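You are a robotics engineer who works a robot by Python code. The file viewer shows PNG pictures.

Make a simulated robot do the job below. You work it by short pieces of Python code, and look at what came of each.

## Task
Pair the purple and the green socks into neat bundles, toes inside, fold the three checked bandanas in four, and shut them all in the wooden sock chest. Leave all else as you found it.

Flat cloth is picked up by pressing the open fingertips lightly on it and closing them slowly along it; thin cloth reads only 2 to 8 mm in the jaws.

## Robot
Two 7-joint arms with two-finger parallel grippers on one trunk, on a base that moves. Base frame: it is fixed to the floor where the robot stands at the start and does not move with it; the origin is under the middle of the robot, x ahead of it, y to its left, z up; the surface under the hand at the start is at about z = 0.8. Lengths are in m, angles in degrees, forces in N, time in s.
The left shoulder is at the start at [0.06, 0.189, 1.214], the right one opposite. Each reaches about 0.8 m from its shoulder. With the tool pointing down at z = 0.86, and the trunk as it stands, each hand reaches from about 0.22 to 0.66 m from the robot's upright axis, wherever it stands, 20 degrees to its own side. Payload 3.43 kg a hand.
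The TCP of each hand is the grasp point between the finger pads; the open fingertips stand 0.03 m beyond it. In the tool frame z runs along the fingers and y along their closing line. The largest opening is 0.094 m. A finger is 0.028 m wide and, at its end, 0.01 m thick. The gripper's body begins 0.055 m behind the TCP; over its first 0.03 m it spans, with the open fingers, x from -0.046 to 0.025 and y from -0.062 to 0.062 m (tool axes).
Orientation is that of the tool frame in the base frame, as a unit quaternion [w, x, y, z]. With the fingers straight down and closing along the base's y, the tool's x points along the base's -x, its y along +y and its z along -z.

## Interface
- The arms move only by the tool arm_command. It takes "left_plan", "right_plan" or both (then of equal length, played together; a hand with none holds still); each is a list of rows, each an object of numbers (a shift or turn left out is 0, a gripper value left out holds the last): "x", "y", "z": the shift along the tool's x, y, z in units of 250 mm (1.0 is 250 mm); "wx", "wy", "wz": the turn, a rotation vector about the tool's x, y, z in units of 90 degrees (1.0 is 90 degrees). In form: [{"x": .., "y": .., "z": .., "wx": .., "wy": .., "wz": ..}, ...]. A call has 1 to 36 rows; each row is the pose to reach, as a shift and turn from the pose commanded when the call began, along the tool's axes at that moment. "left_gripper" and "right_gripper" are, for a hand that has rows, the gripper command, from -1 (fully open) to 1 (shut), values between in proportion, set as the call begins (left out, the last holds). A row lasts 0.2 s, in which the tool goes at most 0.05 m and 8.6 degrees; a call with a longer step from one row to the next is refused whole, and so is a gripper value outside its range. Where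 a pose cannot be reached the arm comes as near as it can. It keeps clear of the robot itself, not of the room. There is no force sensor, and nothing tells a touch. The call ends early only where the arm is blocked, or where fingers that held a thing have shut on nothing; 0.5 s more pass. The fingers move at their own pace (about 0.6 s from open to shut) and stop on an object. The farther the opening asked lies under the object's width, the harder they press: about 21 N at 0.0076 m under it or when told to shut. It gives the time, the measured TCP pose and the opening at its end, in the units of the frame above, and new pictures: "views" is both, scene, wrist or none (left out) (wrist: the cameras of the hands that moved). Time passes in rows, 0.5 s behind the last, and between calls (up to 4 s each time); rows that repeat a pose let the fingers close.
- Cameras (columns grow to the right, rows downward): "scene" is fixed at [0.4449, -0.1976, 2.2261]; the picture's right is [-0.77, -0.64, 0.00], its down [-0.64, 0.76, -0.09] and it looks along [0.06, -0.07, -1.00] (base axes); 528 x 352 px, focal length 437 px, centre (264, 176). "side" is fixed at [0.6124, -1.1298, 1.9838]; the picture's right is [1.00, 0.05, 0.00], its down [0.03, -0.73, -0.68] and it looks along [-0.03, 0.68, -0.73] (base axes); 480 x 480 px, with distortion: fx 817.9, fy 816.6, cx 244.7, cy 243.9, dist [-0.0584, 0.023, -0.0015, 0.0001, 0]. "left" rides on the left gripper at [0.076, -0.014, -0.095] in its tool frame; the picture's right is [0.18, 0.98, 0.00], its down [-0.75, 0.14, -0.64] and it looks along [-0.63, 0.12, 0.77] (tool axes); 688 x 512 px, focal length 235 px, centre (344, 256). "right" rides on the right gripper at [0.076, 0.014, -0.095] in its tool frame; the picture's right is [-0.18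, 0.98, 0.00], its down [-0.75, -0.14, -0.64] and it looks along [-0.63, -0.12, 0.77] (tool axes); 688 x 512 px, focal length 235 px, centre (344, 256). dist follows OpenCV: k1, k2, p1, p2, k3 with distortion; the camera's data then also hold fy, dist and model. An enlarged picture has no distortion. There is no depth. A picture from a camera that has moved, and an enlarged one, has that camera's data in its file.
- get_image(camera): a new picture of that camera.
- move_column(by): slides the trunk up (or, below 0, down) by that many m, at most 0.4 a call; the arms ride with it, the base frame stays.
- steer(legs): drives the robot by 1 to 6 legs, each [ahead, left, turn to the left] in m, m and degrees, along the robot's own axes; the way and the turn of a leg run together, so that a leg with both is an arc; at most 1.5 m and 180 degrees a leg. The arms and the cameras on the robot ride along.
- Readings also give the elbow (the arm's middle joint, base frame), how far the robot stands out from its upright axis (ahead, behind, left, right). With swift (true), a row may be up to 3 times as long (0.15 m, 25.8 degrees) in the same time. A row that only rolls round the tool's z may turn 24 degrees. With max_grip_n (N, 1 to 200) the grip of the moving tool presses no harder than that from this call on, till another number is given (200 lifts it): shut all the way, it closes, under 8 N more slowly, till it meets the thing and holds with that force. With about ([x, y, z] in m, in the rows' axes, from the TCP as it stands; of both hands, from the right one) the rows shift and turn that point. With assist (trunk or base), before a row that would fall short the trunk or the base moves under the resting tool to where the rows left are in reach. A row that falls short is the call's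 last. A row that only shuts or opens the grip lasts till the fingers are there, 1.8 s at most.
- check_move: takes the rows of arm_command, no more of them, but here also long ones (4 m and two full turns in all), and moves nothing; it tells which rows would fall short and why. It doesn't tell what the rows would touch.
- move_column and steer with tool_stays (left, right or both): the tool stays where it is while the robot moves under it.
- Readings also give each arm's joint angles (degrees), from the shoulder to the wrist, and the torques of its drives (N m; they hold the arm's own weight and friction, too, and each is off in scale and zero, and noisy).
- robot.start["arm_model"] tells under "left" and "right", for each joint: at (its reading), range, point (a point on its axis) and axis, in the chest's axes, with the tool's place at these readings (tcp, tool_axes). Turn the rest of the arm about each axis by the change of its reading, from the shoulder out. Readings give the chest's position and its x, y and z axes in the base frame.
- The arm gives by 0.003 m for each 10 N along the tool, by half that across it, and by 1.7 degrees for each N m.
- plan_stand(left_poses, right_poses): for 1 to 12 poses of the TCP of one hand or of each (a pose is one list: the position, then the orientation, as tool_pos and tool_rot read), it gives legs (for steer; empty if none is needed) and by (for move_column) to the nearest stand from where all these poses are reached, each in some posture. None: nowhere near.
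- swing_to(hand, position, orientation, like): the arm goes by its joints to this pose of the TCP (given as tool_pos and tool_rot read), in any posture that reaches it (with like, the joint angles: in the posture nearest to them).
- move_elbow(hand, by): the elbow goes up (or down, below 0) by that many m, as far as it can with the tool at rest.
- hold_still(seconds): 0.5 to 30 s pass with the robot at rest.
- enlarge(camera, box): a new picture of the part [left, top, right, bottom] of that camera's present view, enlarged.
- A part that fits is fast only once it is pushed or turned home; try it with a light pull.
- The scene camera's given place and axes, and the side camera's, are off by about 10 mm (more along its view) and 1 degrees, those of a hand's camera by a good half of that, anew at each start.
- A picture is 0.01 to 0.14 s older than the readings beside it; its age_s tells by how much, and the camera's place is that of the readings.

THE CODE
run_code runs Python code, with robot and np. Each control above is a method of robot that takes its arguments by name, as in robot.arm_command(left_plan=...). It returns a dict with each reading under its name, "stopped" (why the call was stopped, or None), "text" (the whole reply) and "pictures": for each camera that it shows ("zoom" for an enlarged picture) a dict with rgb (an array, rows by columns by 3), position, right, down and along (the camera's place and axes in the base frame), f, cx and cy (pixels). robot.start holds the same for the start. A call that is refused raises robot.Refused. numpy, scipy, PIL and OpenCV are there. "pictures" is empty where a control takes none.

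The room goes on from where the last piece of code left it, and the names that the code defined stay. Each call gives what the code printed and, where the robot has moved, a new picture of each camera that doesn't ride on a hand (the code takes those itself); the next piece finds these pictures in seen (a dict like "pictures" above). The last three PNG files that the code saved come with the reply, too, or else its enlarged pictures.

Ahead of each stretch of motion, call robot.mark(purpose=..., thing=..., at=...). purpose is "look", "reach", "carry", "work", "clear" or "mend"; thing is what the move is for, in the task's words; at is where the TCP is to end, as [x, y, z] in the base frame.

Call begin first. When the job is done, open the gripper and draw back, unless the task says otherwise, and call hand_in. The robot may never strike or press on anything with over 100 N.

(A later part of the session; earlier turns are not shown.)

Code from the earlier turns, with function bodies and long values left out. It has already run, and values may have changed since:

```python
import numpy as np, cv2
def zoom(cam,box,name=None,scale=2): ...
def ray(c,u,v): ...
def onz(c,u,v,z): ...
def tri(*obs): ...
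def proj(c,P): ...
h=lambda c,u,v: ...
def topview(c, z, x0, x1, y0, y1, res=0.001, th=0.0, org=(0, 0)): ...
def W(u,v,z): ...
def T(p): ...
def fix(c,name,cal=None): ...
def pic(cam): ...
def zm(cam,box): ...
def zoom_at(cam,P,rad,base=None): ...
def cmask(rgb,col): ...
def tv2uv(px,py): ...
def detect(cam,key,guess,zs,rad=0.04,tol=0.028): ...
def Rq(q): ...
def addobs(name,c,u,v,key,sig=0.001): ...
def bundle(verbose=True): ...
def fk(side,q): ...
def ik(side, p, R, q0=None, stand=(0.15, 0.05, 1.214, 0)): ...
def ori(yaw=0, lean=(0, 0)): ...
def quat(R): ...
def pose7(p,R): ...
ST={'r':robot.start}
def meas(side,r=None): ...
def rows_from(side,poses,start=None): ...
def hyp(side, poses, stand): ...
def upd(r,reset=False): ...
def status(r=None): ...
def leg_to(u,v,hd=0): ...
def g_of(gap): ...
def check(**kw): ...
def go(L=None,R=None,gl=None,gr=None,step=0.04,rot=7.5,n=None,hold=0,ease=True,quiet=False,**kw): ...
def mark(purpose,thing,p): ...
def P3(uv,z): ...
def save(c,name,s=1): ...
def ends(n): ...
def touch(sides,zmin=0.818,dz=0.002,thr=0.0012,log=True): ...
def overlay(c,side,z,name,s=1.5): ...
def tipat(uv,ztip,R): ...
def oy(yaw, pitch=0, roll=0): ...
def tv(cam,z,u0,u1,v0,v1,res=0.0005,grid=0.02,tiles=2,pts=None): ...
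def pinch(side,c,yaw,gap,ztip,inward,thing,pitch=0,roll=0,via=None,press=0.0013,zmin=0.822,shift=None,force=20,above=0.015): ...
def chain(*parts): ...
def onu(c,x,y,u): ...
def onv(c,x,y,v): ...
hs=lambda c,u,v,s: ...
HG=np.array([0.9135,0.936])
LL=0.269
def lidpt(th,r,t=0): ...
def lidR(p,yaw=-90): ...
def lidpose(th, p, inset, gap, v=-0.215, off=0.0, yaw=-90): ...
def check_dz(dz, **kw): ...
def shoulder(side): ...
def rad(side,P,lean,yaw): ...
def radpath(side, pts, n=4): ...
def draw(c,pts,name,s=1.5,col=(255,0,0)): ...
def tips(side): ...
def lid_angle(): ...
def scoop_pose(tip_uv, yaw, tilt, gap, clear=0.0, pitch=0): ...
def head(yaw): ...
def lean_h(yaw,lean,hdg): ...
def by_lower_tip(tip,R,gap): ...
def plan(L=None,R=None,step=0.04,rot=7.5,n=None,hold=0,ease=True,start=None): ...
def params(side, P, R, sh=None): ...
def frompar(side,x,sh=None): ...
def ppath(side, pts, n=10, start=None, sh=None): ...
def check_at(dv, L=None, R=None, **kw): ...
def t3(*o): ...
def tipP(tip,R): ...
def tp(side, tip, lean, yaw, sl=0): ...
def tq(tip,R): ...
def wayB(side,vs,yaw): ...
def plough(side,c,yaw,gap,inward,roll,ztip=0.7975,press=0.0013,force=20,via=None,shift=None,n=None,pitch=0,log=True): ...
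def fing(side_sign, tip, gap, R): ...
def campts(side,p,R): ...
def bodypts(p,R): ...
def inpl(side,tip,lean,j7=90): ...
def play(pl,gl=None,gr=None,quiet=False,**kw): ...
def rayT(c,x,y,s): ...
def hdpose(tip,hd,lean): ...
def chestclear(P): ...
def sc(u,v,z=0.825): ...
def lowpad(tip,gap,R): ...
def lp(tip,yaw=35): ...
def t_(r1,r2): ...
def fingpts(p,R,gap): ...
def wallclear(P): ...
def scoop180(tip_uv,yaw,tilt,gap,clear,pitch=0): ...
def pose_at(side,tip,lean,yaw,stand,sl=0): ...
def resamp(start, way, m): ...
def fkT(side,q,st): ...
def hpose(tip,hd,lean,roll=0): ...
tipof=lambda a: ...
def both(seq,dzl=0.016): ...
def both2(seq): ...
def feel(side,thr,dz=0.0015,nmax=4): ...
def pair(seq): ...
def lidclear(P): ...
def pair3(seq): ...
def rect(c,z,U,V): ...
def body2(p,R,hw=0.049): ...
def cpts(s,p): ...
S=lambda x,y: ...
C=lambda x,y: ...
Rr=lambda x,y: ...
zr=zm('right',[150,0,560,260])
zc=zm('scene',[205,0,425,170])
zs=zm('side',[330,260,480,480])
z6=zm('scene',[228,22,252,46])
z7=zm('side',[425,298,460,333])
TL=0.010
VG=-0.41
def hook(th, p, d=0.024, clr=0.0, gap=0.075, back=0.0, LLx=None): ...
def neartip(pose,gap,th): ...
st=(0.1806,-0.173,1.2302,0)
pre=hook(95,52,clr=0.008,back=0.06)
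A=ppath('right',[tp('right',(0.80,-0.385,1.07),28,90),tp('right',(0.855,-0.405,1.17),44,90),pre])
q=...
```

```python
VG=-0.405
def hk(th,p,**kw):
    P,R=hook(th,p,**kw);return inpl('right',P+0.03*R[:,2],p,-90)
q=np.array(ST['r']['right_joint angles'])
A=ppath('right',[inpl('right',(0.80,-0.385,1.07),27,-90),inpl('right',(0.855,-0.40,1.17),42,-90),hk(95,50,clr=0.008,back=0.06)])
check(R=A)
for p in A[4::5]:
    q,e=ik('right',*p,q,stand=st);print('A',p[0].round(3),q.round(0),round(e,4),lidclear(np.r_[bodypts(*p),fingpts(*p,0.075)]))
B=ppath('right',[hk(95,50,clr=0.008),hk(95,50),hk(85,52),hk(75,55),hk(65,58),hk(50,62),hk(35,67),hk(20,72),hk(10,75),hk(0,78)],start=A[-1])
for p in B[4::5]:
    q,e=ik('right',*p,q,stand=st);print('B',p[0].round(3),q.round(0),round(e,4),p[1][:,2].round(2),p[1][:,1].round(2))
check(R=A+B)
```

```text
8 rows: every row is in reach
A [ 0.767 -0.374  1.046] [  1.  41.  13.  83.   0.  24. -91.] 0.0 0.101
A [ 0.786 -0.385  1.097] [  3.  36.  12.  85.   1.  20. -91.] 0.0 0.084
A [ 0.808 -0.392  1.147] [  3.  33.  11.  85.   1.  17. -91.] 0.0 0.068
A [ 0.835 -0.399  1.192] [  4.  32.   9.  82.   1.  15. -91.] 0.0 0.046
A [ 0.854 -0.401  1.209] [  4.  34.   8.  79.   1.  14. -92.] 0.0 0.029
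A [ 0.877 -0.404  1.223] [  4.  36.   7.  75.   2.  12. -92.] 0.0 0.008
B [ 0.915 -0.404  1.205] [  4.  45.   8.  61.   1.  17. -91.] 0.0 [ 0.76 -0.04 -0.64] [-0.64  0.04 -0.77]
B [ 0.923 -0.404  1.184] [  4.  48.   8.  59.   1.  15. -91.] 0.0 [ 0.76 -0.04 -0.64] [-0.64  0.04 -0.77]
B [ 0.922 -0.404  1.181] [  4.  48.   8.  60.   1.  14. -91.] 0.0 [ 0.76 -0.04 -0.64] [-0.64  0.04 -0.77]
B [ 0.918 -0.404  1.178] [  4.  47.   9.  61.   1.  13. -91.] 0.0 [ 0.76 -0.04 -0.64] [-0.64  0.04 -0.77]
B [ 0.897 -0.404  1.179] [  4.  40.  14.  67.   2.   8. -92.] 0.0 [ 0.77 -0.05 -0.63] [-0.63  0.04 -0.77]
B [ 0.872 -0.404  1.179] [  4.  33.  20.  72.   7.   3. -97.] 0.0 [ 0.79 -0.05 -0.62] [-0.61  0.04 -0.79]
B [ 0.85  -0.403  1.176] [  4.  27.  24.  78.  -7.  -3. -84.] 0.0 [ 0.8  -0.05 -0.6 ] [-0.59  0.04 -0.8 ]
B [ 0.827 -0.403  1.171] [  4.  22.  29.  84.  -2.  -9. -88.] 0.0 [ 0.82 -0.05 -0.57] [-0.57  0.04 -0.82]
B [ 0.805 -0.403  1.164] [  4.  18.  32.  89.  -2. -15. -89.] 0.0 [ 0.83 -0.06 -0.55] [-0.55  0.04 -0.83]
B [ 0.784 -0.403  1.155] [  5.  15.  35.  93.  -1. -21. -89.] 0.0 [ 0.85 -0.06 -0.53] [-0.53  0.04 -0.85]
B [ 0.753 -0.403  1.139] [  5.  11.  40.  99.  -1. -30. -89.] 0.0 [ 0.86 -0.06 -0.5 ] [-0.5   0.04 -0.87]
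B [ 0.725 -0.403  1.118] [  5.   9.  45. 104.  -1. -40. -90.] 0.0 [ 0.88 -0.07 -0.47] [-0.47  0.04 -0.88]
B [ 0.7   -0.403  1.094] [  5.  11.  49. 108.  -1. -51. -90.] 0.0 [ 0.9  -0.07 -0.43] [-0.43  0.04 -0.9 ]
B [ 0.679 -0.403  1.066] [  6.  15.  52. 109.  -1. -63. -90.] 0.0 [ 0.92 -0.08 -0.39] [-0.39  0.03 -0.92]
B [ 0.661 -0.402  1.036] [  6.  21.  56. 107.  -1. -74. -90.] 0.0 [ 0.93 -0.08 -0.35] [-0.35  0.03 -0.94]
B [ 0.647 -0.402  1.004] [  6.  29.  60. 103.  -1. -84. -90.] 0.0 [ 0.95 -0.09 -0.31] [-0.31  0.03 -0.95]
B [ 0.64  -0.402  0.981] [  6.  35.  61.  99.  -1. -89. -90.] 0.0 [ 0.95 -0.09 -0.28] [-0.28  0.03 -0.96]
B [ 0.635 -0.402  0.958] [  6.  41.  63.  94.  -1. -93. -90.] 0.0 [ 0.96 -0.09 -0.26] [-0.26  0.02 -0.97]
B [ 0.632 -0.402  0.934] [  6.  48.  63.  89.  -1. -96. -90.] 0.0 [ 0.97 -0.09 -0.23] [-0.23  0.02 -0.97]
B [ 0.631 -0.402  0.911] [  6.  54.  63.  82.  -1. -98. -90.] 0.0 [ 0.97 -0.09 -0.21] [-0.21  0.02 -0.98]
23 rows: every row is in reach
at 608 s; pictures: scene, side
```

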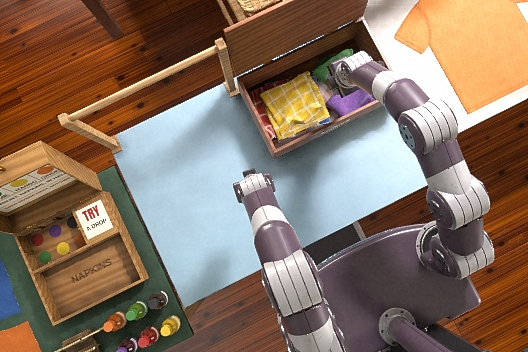

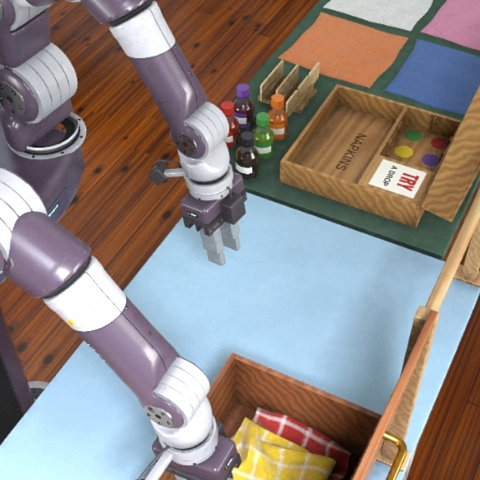

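```python
mark('reach','lid of the wooden sock chest',A[-1][0])
r=go(R=A,gr=0.075,step=0.04,rot=7)
zr=pic('right');save(zr,'a.png',1.5)
zs=zm('side',[300,300,480,480]);save(zs,'b.png',1.6)
zc=zm('scene',[290,0,400,90]);save(zc,'c.png',1.6)
```

```text
left pos [ 0.5859 -0.0187  1.0594] err mm [ 0.   0.9 -0.3] deg [-0.3 -0.2  0. ] gap 0.0283 q [-4.6, -0.5, 47.5, 100.3, 0.8, 24.4, -3.7]
right pos [ 0.8776 -0.4015  1.2231] err mm [0.1 2.1 0.2] deg [-0.1  0.2  0.2] gap 0.0751 q [2.8, 34.4, 9.4, 73.9, -1.0, 12.3, -89.0]
t 610.8 stand [ 0.1806 -0.173 ] -0.5 chest z 1.2302 stopped None
at 611 s; pictures: scene, side, a.png, b.png, c.png
```

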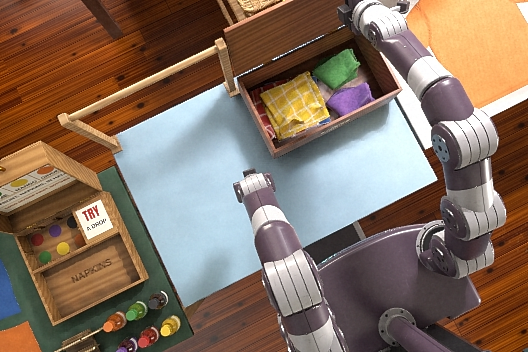

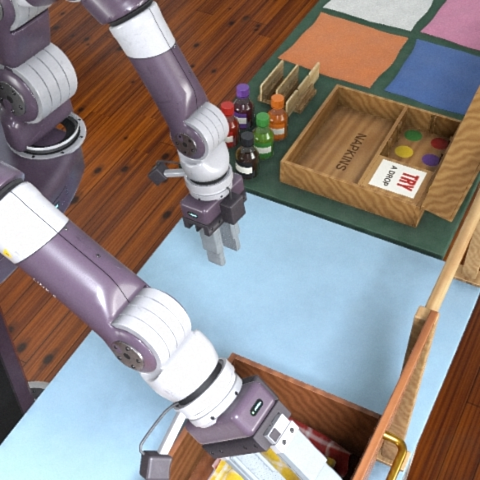

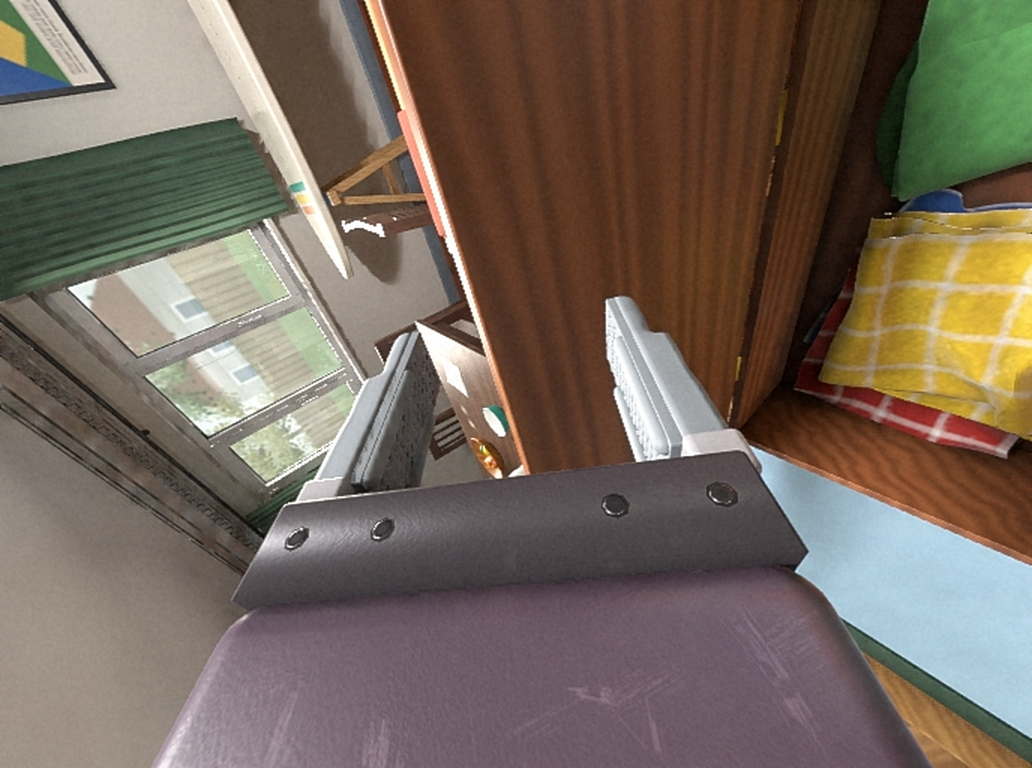

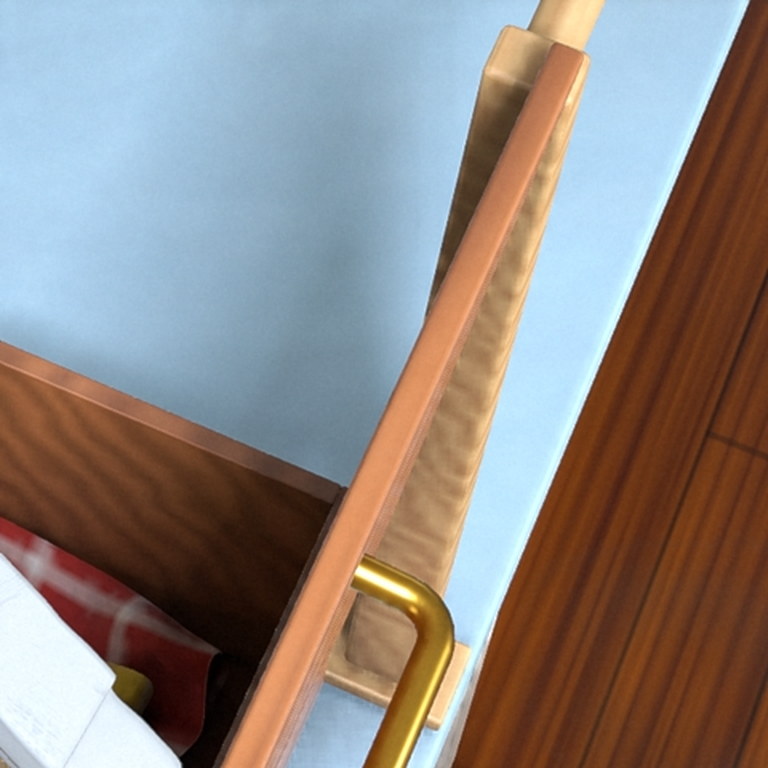

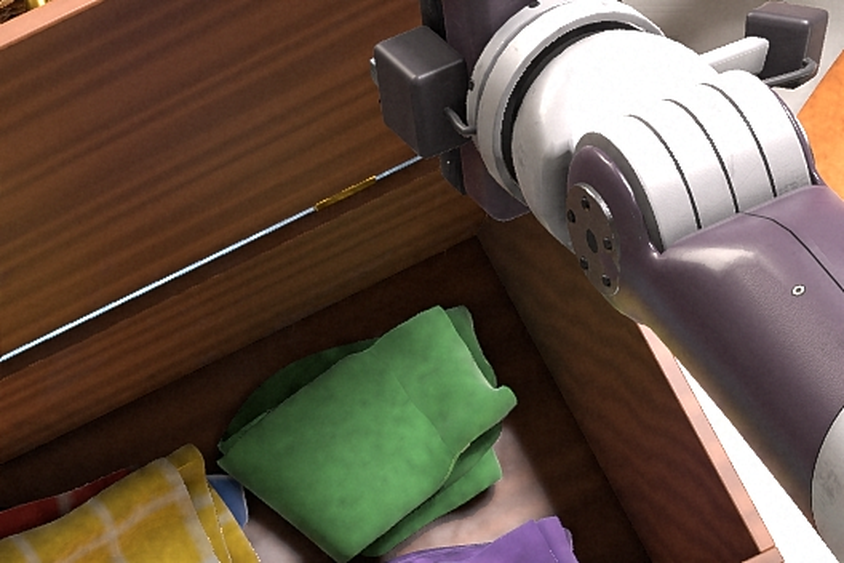

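```python
z8=zm('right',[270,130,350,260]);save(z8,'a.png',1.3)
for z in (1.198,1.204):
    for u in (0.9365,0.946):
        print(z,u,[(proj(z8,W(u,v,z))*1.3).round(0).tolist() for v in(-0.45,-0.405,-0.36)])
zc=zm('scene',[235,35,415,165]);save(zc,'b.png',2)
```

```text
1.198 0.9365 [[404.0, 86.0], [505.0, 407.0], [581.0, 645.0]]
1.198 0.946 [[368.0, 85.0], [471.0, 394.0], [548.0, 626.0]]
1.204 0.9365 [[364.0, 102.0], [473.0, 425.0], [553.0, 663.0]]
1.204 0.946 [[329.0, 100.0], [439.0, 411.0], [521.0, 644.0]]
at 611 s; pictures: a.png, b.png
```

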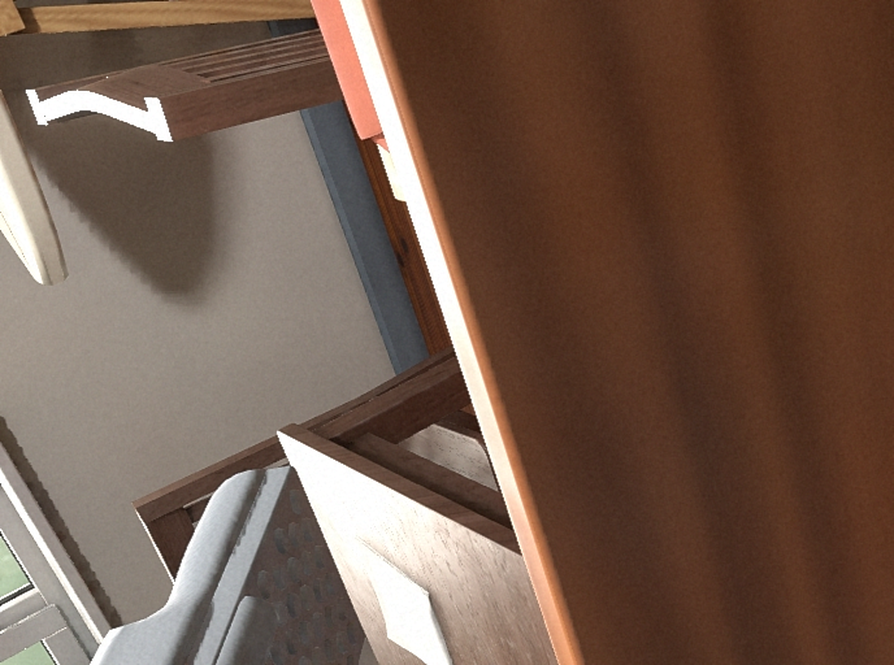

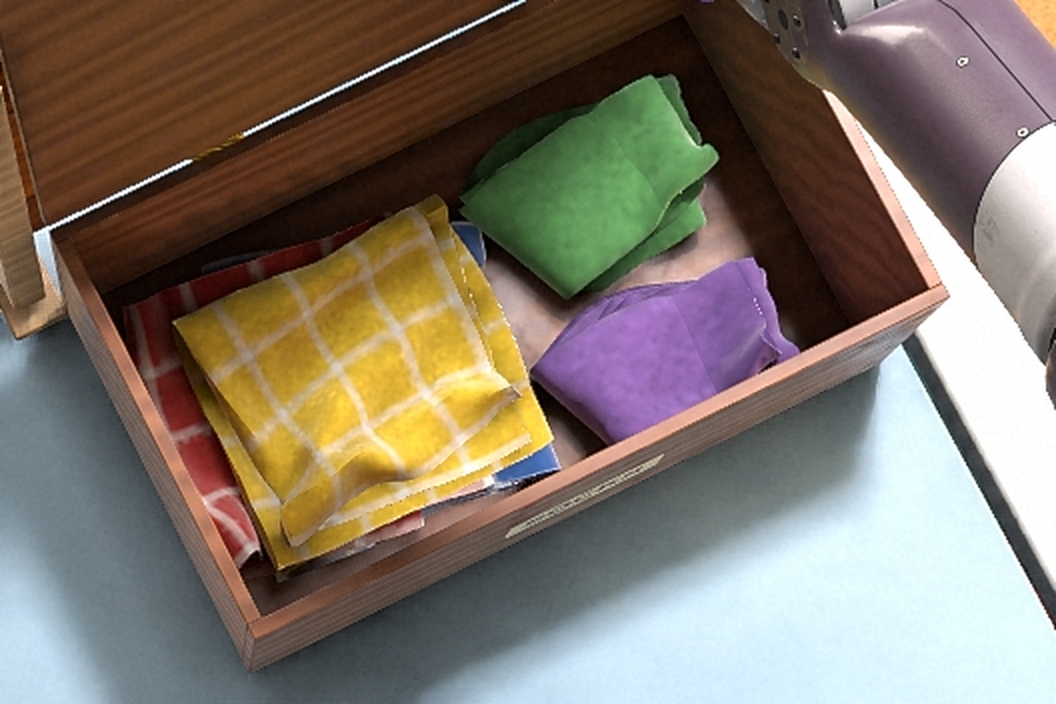

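```python
LLt=lambda th:0.269-0.0055*np.sin(np.radians(th))
B=ppath('right',[hk(95,50,clr=0.007,LLx=LLt(95)),hk(93,50,LLx=LLt(93)),hk(85,52,LLx=LLt(85)),hk(76,55,LLx=LLt(76)),hk(67,58,LLx=LLt(67))])
t=check(R=B)
if 'short' not in t:
    mark('work','lid of the wooden sock chest',B[-1][0])
    r=go(R=B,step=0.016,rot=4)
    print(r['right_joint torques'],r['right_elbow'] if 'right_elbow' in r else '')
    zr=pic('right');save(zr,'a.png',1.5)
```

```text
6 rows: every row is in reach
left pos [ 0.5864 -0.0187  1.0592] err mm [ 0.6  0.9 -0.5] deg [-0.3 -0.2  0. ] gap 0.0283 q [-4.6, 1.4, 42.0, 103.5, 0.8, 24.8, -3.7]
right pos [ 0.7944 -0.4012  1.1546] err mm [-0.3  2.1  0.4] deg [-0.4  0.2 -0.5] gap 0.0754 q [2.9, -2.4, 68.1, 64.6, 7.7, -8.2, -97.3]
t 614.8 stand [ 0.1805 -0.173 ] -0.5 chest z 1.2203 stopped None
[0.45, -11.35, -12.54, -5.85, -0.14, -1.27, -0.03] [0.2018, -0.502, 1.4131]
at 615 s; pictures: scene, side, a.png
```

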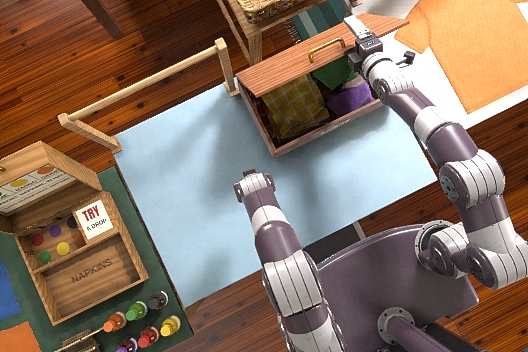

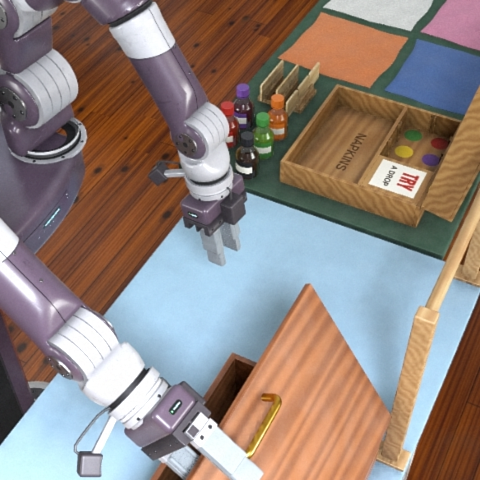

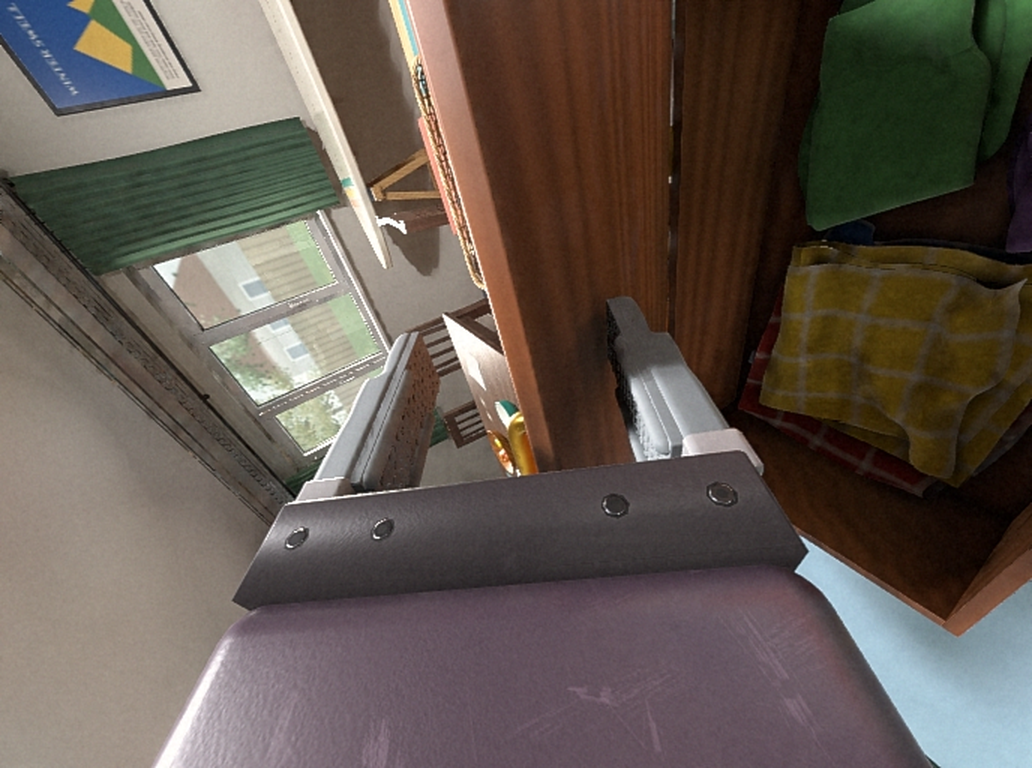

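```python
for th in (58,59,60,61): print(th,neartip(meas('right'),0.075,th))
def lp(th,p,inset,off=0.0):
    P,R=lidpose(th,p,inset,0.075,v=VG,off=off,yaw=90);return inpl('right',P+0.03*R[:,2],p,-90)
Cc=ppath('right',[lp(52,61,0.056),lp(43,64,0.047),lp(32,68,0.037),lp(20,72,0.026),lp(11,75,0.017),lp(6,76.5,0.013)])
t=check(R=Cc)
q=np.array(ST['r']['right_joint angles'])
for p in Cc[9::10]:
    q,e=ik('right',*p,q,stand=(0.1806,-0.173,1.2203,0));print(p[0].round(3),q.round(0),round(e,4),round(chestclear(np.r_[fingpts(*p,0.075),bodypts(*p)]),3))
```

```text
58 (np.float64(0.0637), np.float64(0.006))
59 (np.float64(0.0639), np.float64(0.0096))
60 (np.float64(0.0641), np.float64(0.0131))
61 (np.float64(0.0643), np.float64(0.0167))
7 rows: every row is in reach
[ 0.774 -0.403  1.151] [  5.  -6.  71.  70.  -2. -16. -89.] 0.0 0.159
[ 0.74  -0.403  1.134] [  5. -11.  75.  79.  -1. -26. -89.] 0.0 0.143
[ 0.703 -0.403  1.104] [  5. -13.  79.  87.  -1. -42. -90.] 0.0 0.114
[ 0.668 -0.402  1.063] [  6.  -5.  81.  93.  -1. -61. -90.] 0.0 0.074
[ 0.647 -0.402  1.027] [  6.   3.  86.  89.  -1. -73. -90.] 0.0 0.038
[ 0.639 -0.402  1.005] [  6.   9.  87.  86.  -1. -79. -90.] 0.0 0.017
at 615 s; pictures: scene, side
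```

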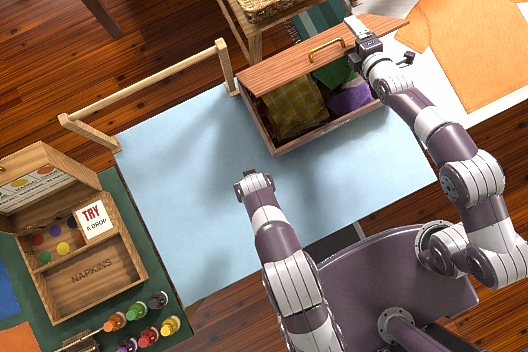

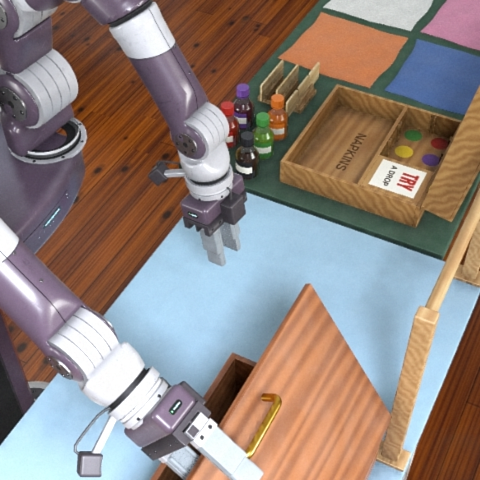

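```python
mark('work','lid of the wooden sock chest',Cc[-1][0])
r=go(R=Cc,step=0.022,rot=4)
print(r['right_joint torques'],r['right_elbow'])
zr=zm('right',[220,90,560,340]);save(zr,'a.png',1.5)
zs=zm('side',[130,290,400,480]);save(zs,'b.png',1.8)
```

```text
left pos [ 0.5857 -0.0188  1.0595] err mm [-0.2  0.8 -0.2] deg [-0.3 -0.2  0. ] gap 0.0283 q [-4.6, -0.7, 46.1, 100.9, 0.8, 25.4, -3.7]
right pos [ 0.638  -0.4007  1.0052] err mm [-0.5  1.5 -0. ] deg [-0.4 -0.  -0.3] gap 0.0757 q [4.0, 2.7, 96.3, 79.7, 1.4, -75.1, -90.4]
t 617.7 stand [ 0.1806 -0.173 ] -0.5 chest z 1.2234 stopped None
[0.22, -8.92, -9.39, -2.49, -0.03, -1.53, -0.11] [0.206, -0.508, 1.3229]
at 618 s; pictures: scene, side, a.png, b.png
```

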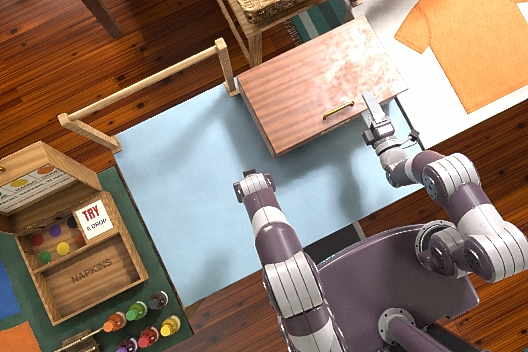

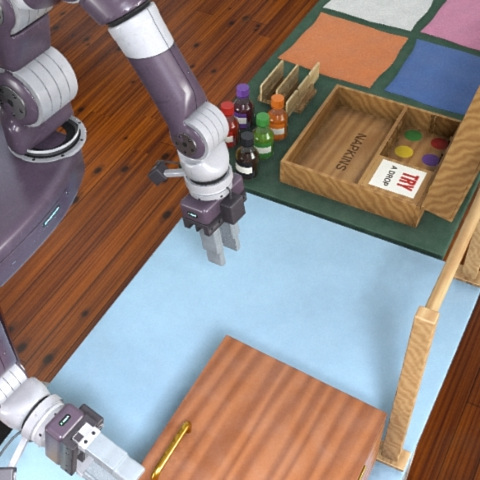

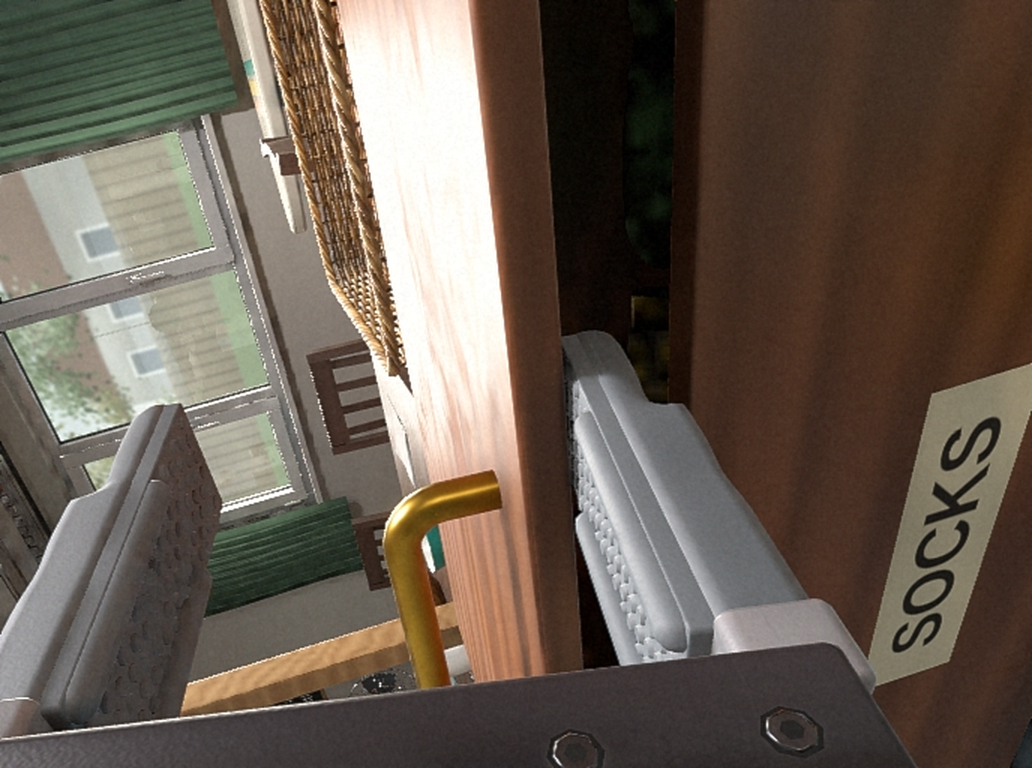

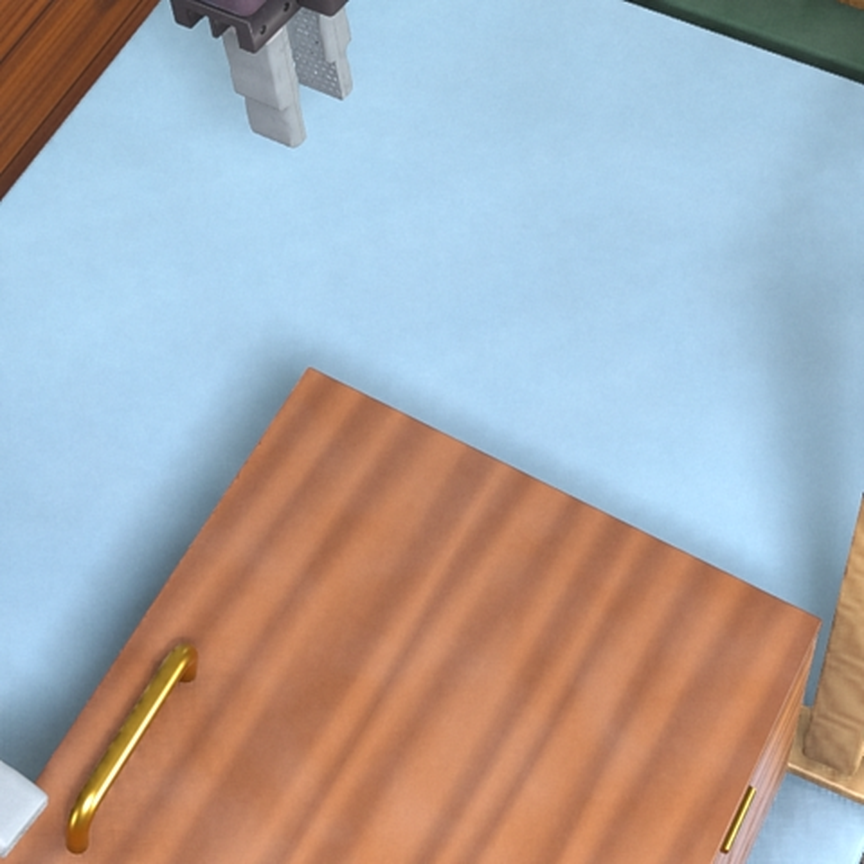

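```python
D=ppath('right',[lp(3,77,0.008),lp(0,78,0.0065),lp(0,78,0.005,off=0.005)])
t=check(R=D)
print([round(chestclear(fingpts(*p,0.075)),4) for p in D[4::5]])
if 'short' not in t:
    mark('work','lid of the wooden sock chest',D[-1][0])
    r=go(R=D,n=7)
    print(r['right_joint torques'])
    zr=zm('right',[220,90,560,340]);save(zr,'a.png',1.5)
    E=ppath('right',[lp(0,77,-0.015,off=0.004),inpl('right',(0.605,-0.405,0.995),66,-90),inpl('right',(0.575,-0.405,1.02),50,-90)])
    check(R=E)
    q=np.array(ST['r']['right_joint angles'])
    for p in E[4::5]:
        q,e=ik('right',*p,q,stand=(0.1806,-0.173,1.2234,0));print(p[0].round(3),q.round(0),round(e,4),fingpts(*p,0.094)[:,0].max().round(3))
```

```text
1 rows: every row is in reach
[np.float64(0.0112), np.float64(0.0072), np.float64(0.0069), np.float64(0.0077), np.float64(0.0084), np.float64(0.0092)]
left pos [ 0.586  -0.0187  1.0594] err mm [ 0.1  0.9 -0.3] deg [-0.3 -0.2  0. ] gap 0.0283 q [-4.6, -0.8, 46.0, 100.9, 0.8, 25.7, -3.7]
right pos [ 0.6281 -0.4013  0.9729] err mm [-0.   0.9 -0. ] deg [-0.3 -0.1 -0.2] gap 0.0751 q [4.3, 22.3, 85.2, 82.4, 1.1, -88.1, -90.1]
t 619.4 stand [ 0.1806 -0.173 ] -0.5 chest z 1.2218 stopped None
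[0.4, -9.73, -6.68, -0.8, -0.03, -1.31, -0.08]
6 rows: every row is in reach
[ 0.618 -0.402  0.973] [  7.  23.  85.  84.  -1. -89. -90.] 0.0 0.66
[ 0.609 -0.402  0.974] [  7.  22.  86.  86.  -1. -90. -90.] 0.0 0.652
[ 0.591 -0.402  0.988] [  7.  14.  84.  96.  -1. -86. -90.] 0.0 0.638
[ 0.578 -0.402  1.007] [  8.   3.  82. 106.  -1. -77. -90.] 0.0 0.63
[ 0.563 -0.402  1.025] [  8.  -9.  78. 115.  -1. -61. -90.] 0.0 0.619
[ 0.552 -0.402  1.039] [  8. -17.  72. 121.  -1. -46. -90.] 0.0 0.613
at 619 s; pictures: scene, side, a.png
```

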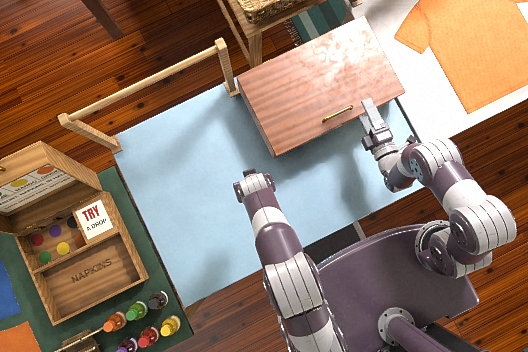

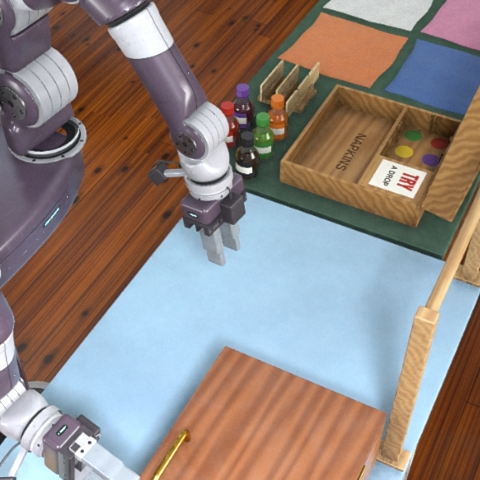

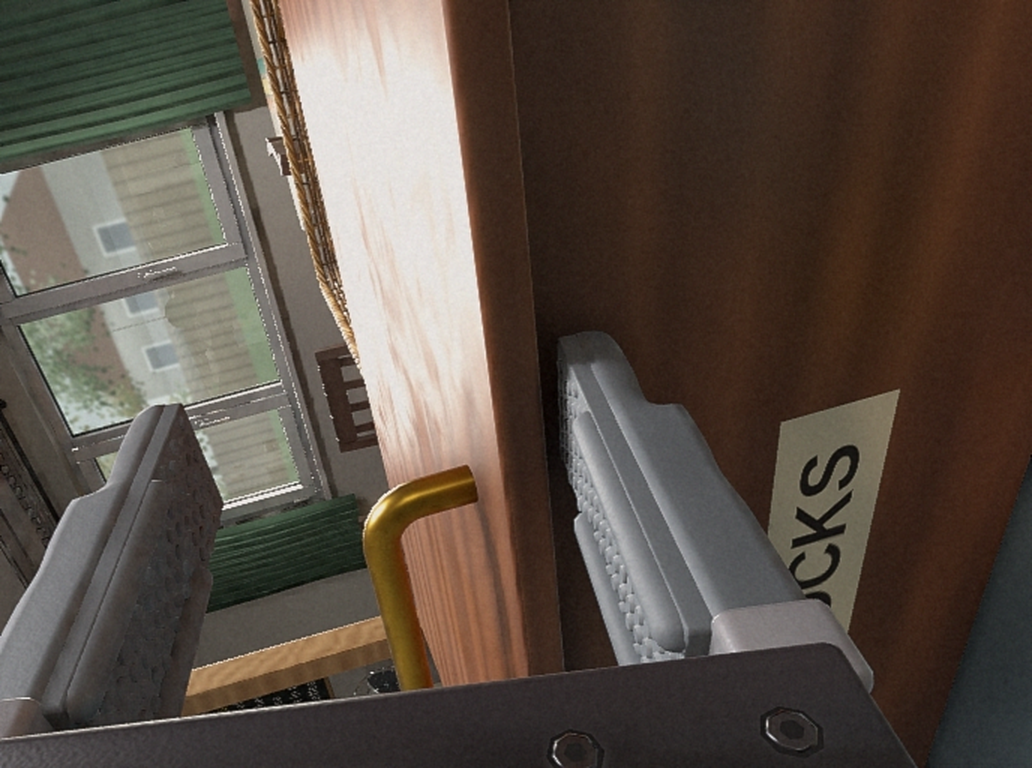

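```python
E=ppath('right',[lp(0,77,-0.015,off=0.004),inpl('right',(0.603,-0.405,0.99),68,-90),inpl('right',(0.578,-0.405,1.005),58,-90)])
Lw=ppath('left',[tp('left',(0.585,-0.018,1.031),8,-8),tp('left',(0.575,-0.015,1.033),7,-8),tp('left',(0.565,-0.012,1.035),6,-8)])
t=check(L=Lw,R=E)
if 'short' not in t:
    mark('clear','lid of the wooden sock chest',E[-1][0])
    r=go(L=Lw,R=E,gl=0.094,gr=0.094,step=0.025,rot=5)
    zc=zm('scene',[205,0,435,175]);save(zc,'a.png',2)
    zr=pic('right');save(zr,'b.png',1.5)
    save(np.hstack([robot.start['pictures']['scene']['rgb'],pic('scene')['rgb']]),'c.png',1.5)
```

```text
4 rows: every row is in reach
left pos [ 0.5618 -0.011   1.0645] err mm [-0.1  0.8 -0.3] deg [-0.3 -0.1 -0.1] gap 0.094 q [-3.5, -3.8, 46.4, 104.8, 0.8, 26.4, -4.8]
right pos [ 0.5519 -0.3999  1.0208] err mm [-0.8  2.1 -0.1] deg [-0.1 -0.3 -0.2] gap 0.094 q [5.1, -1.3, 73.2, 119.3, 1.3, -69.6, -89.8]
t 621.2 stand [ 0.1806 -0.173 ] -0.5 chest z 1.2258 stopped None
at 621 s; pictures: scene, side, a.png, b.png, c.png
```

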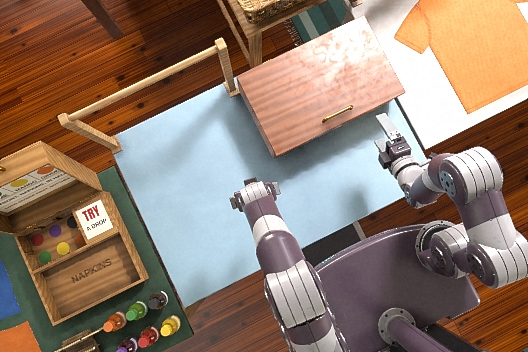

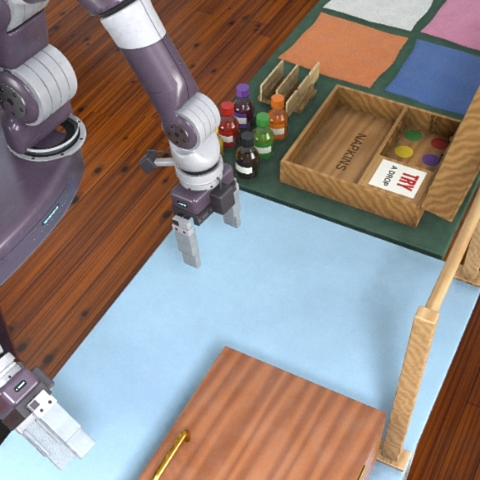

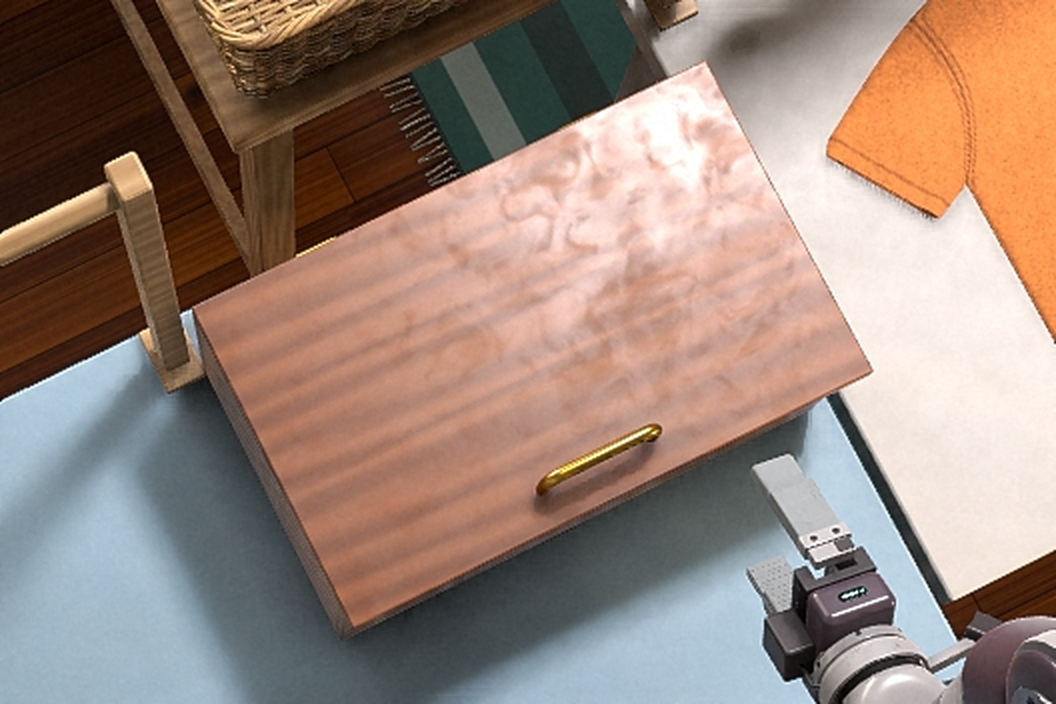

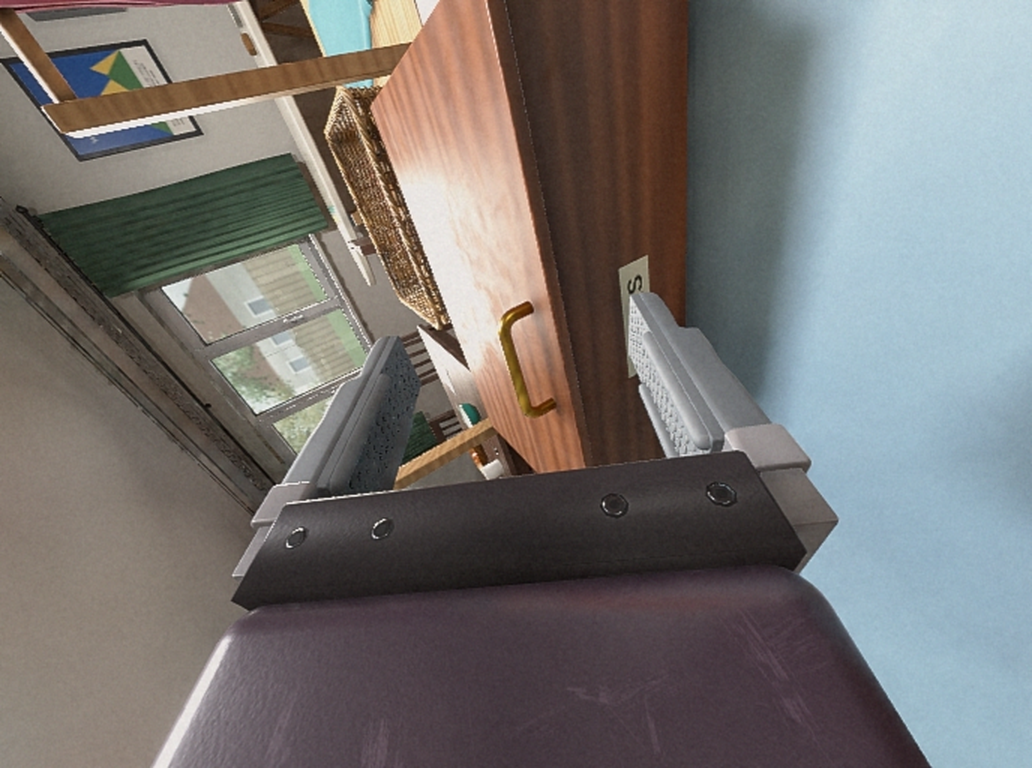

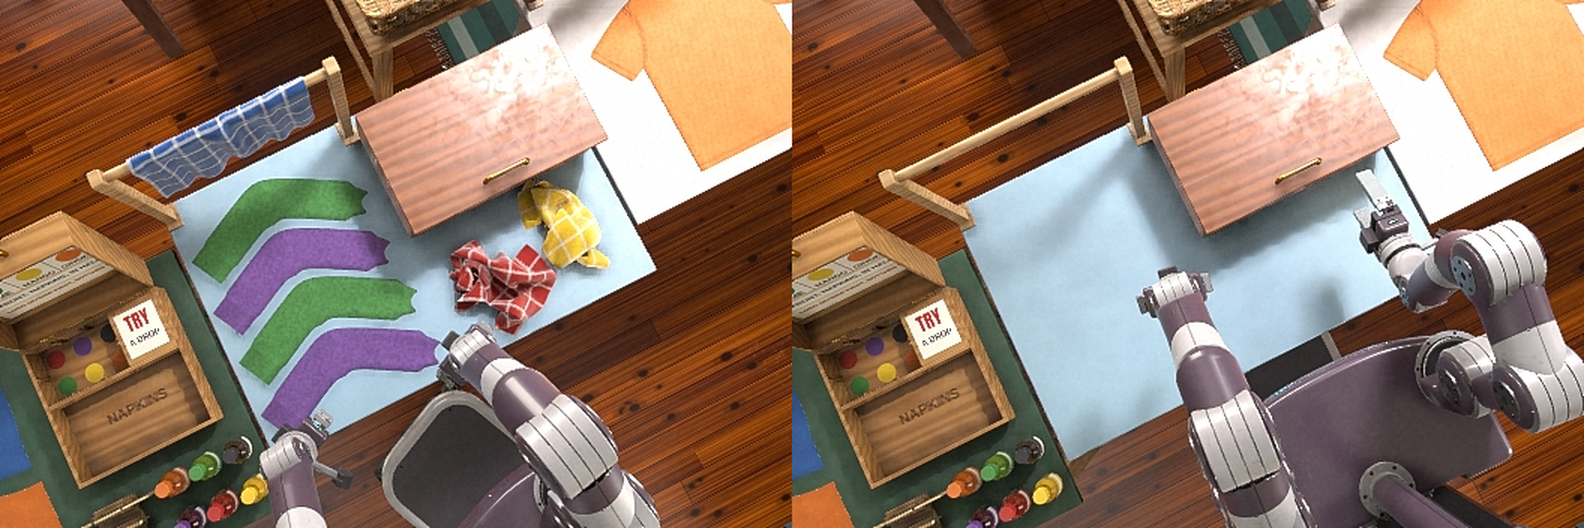

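Request:
hand_in()

```text
Handed in.
```

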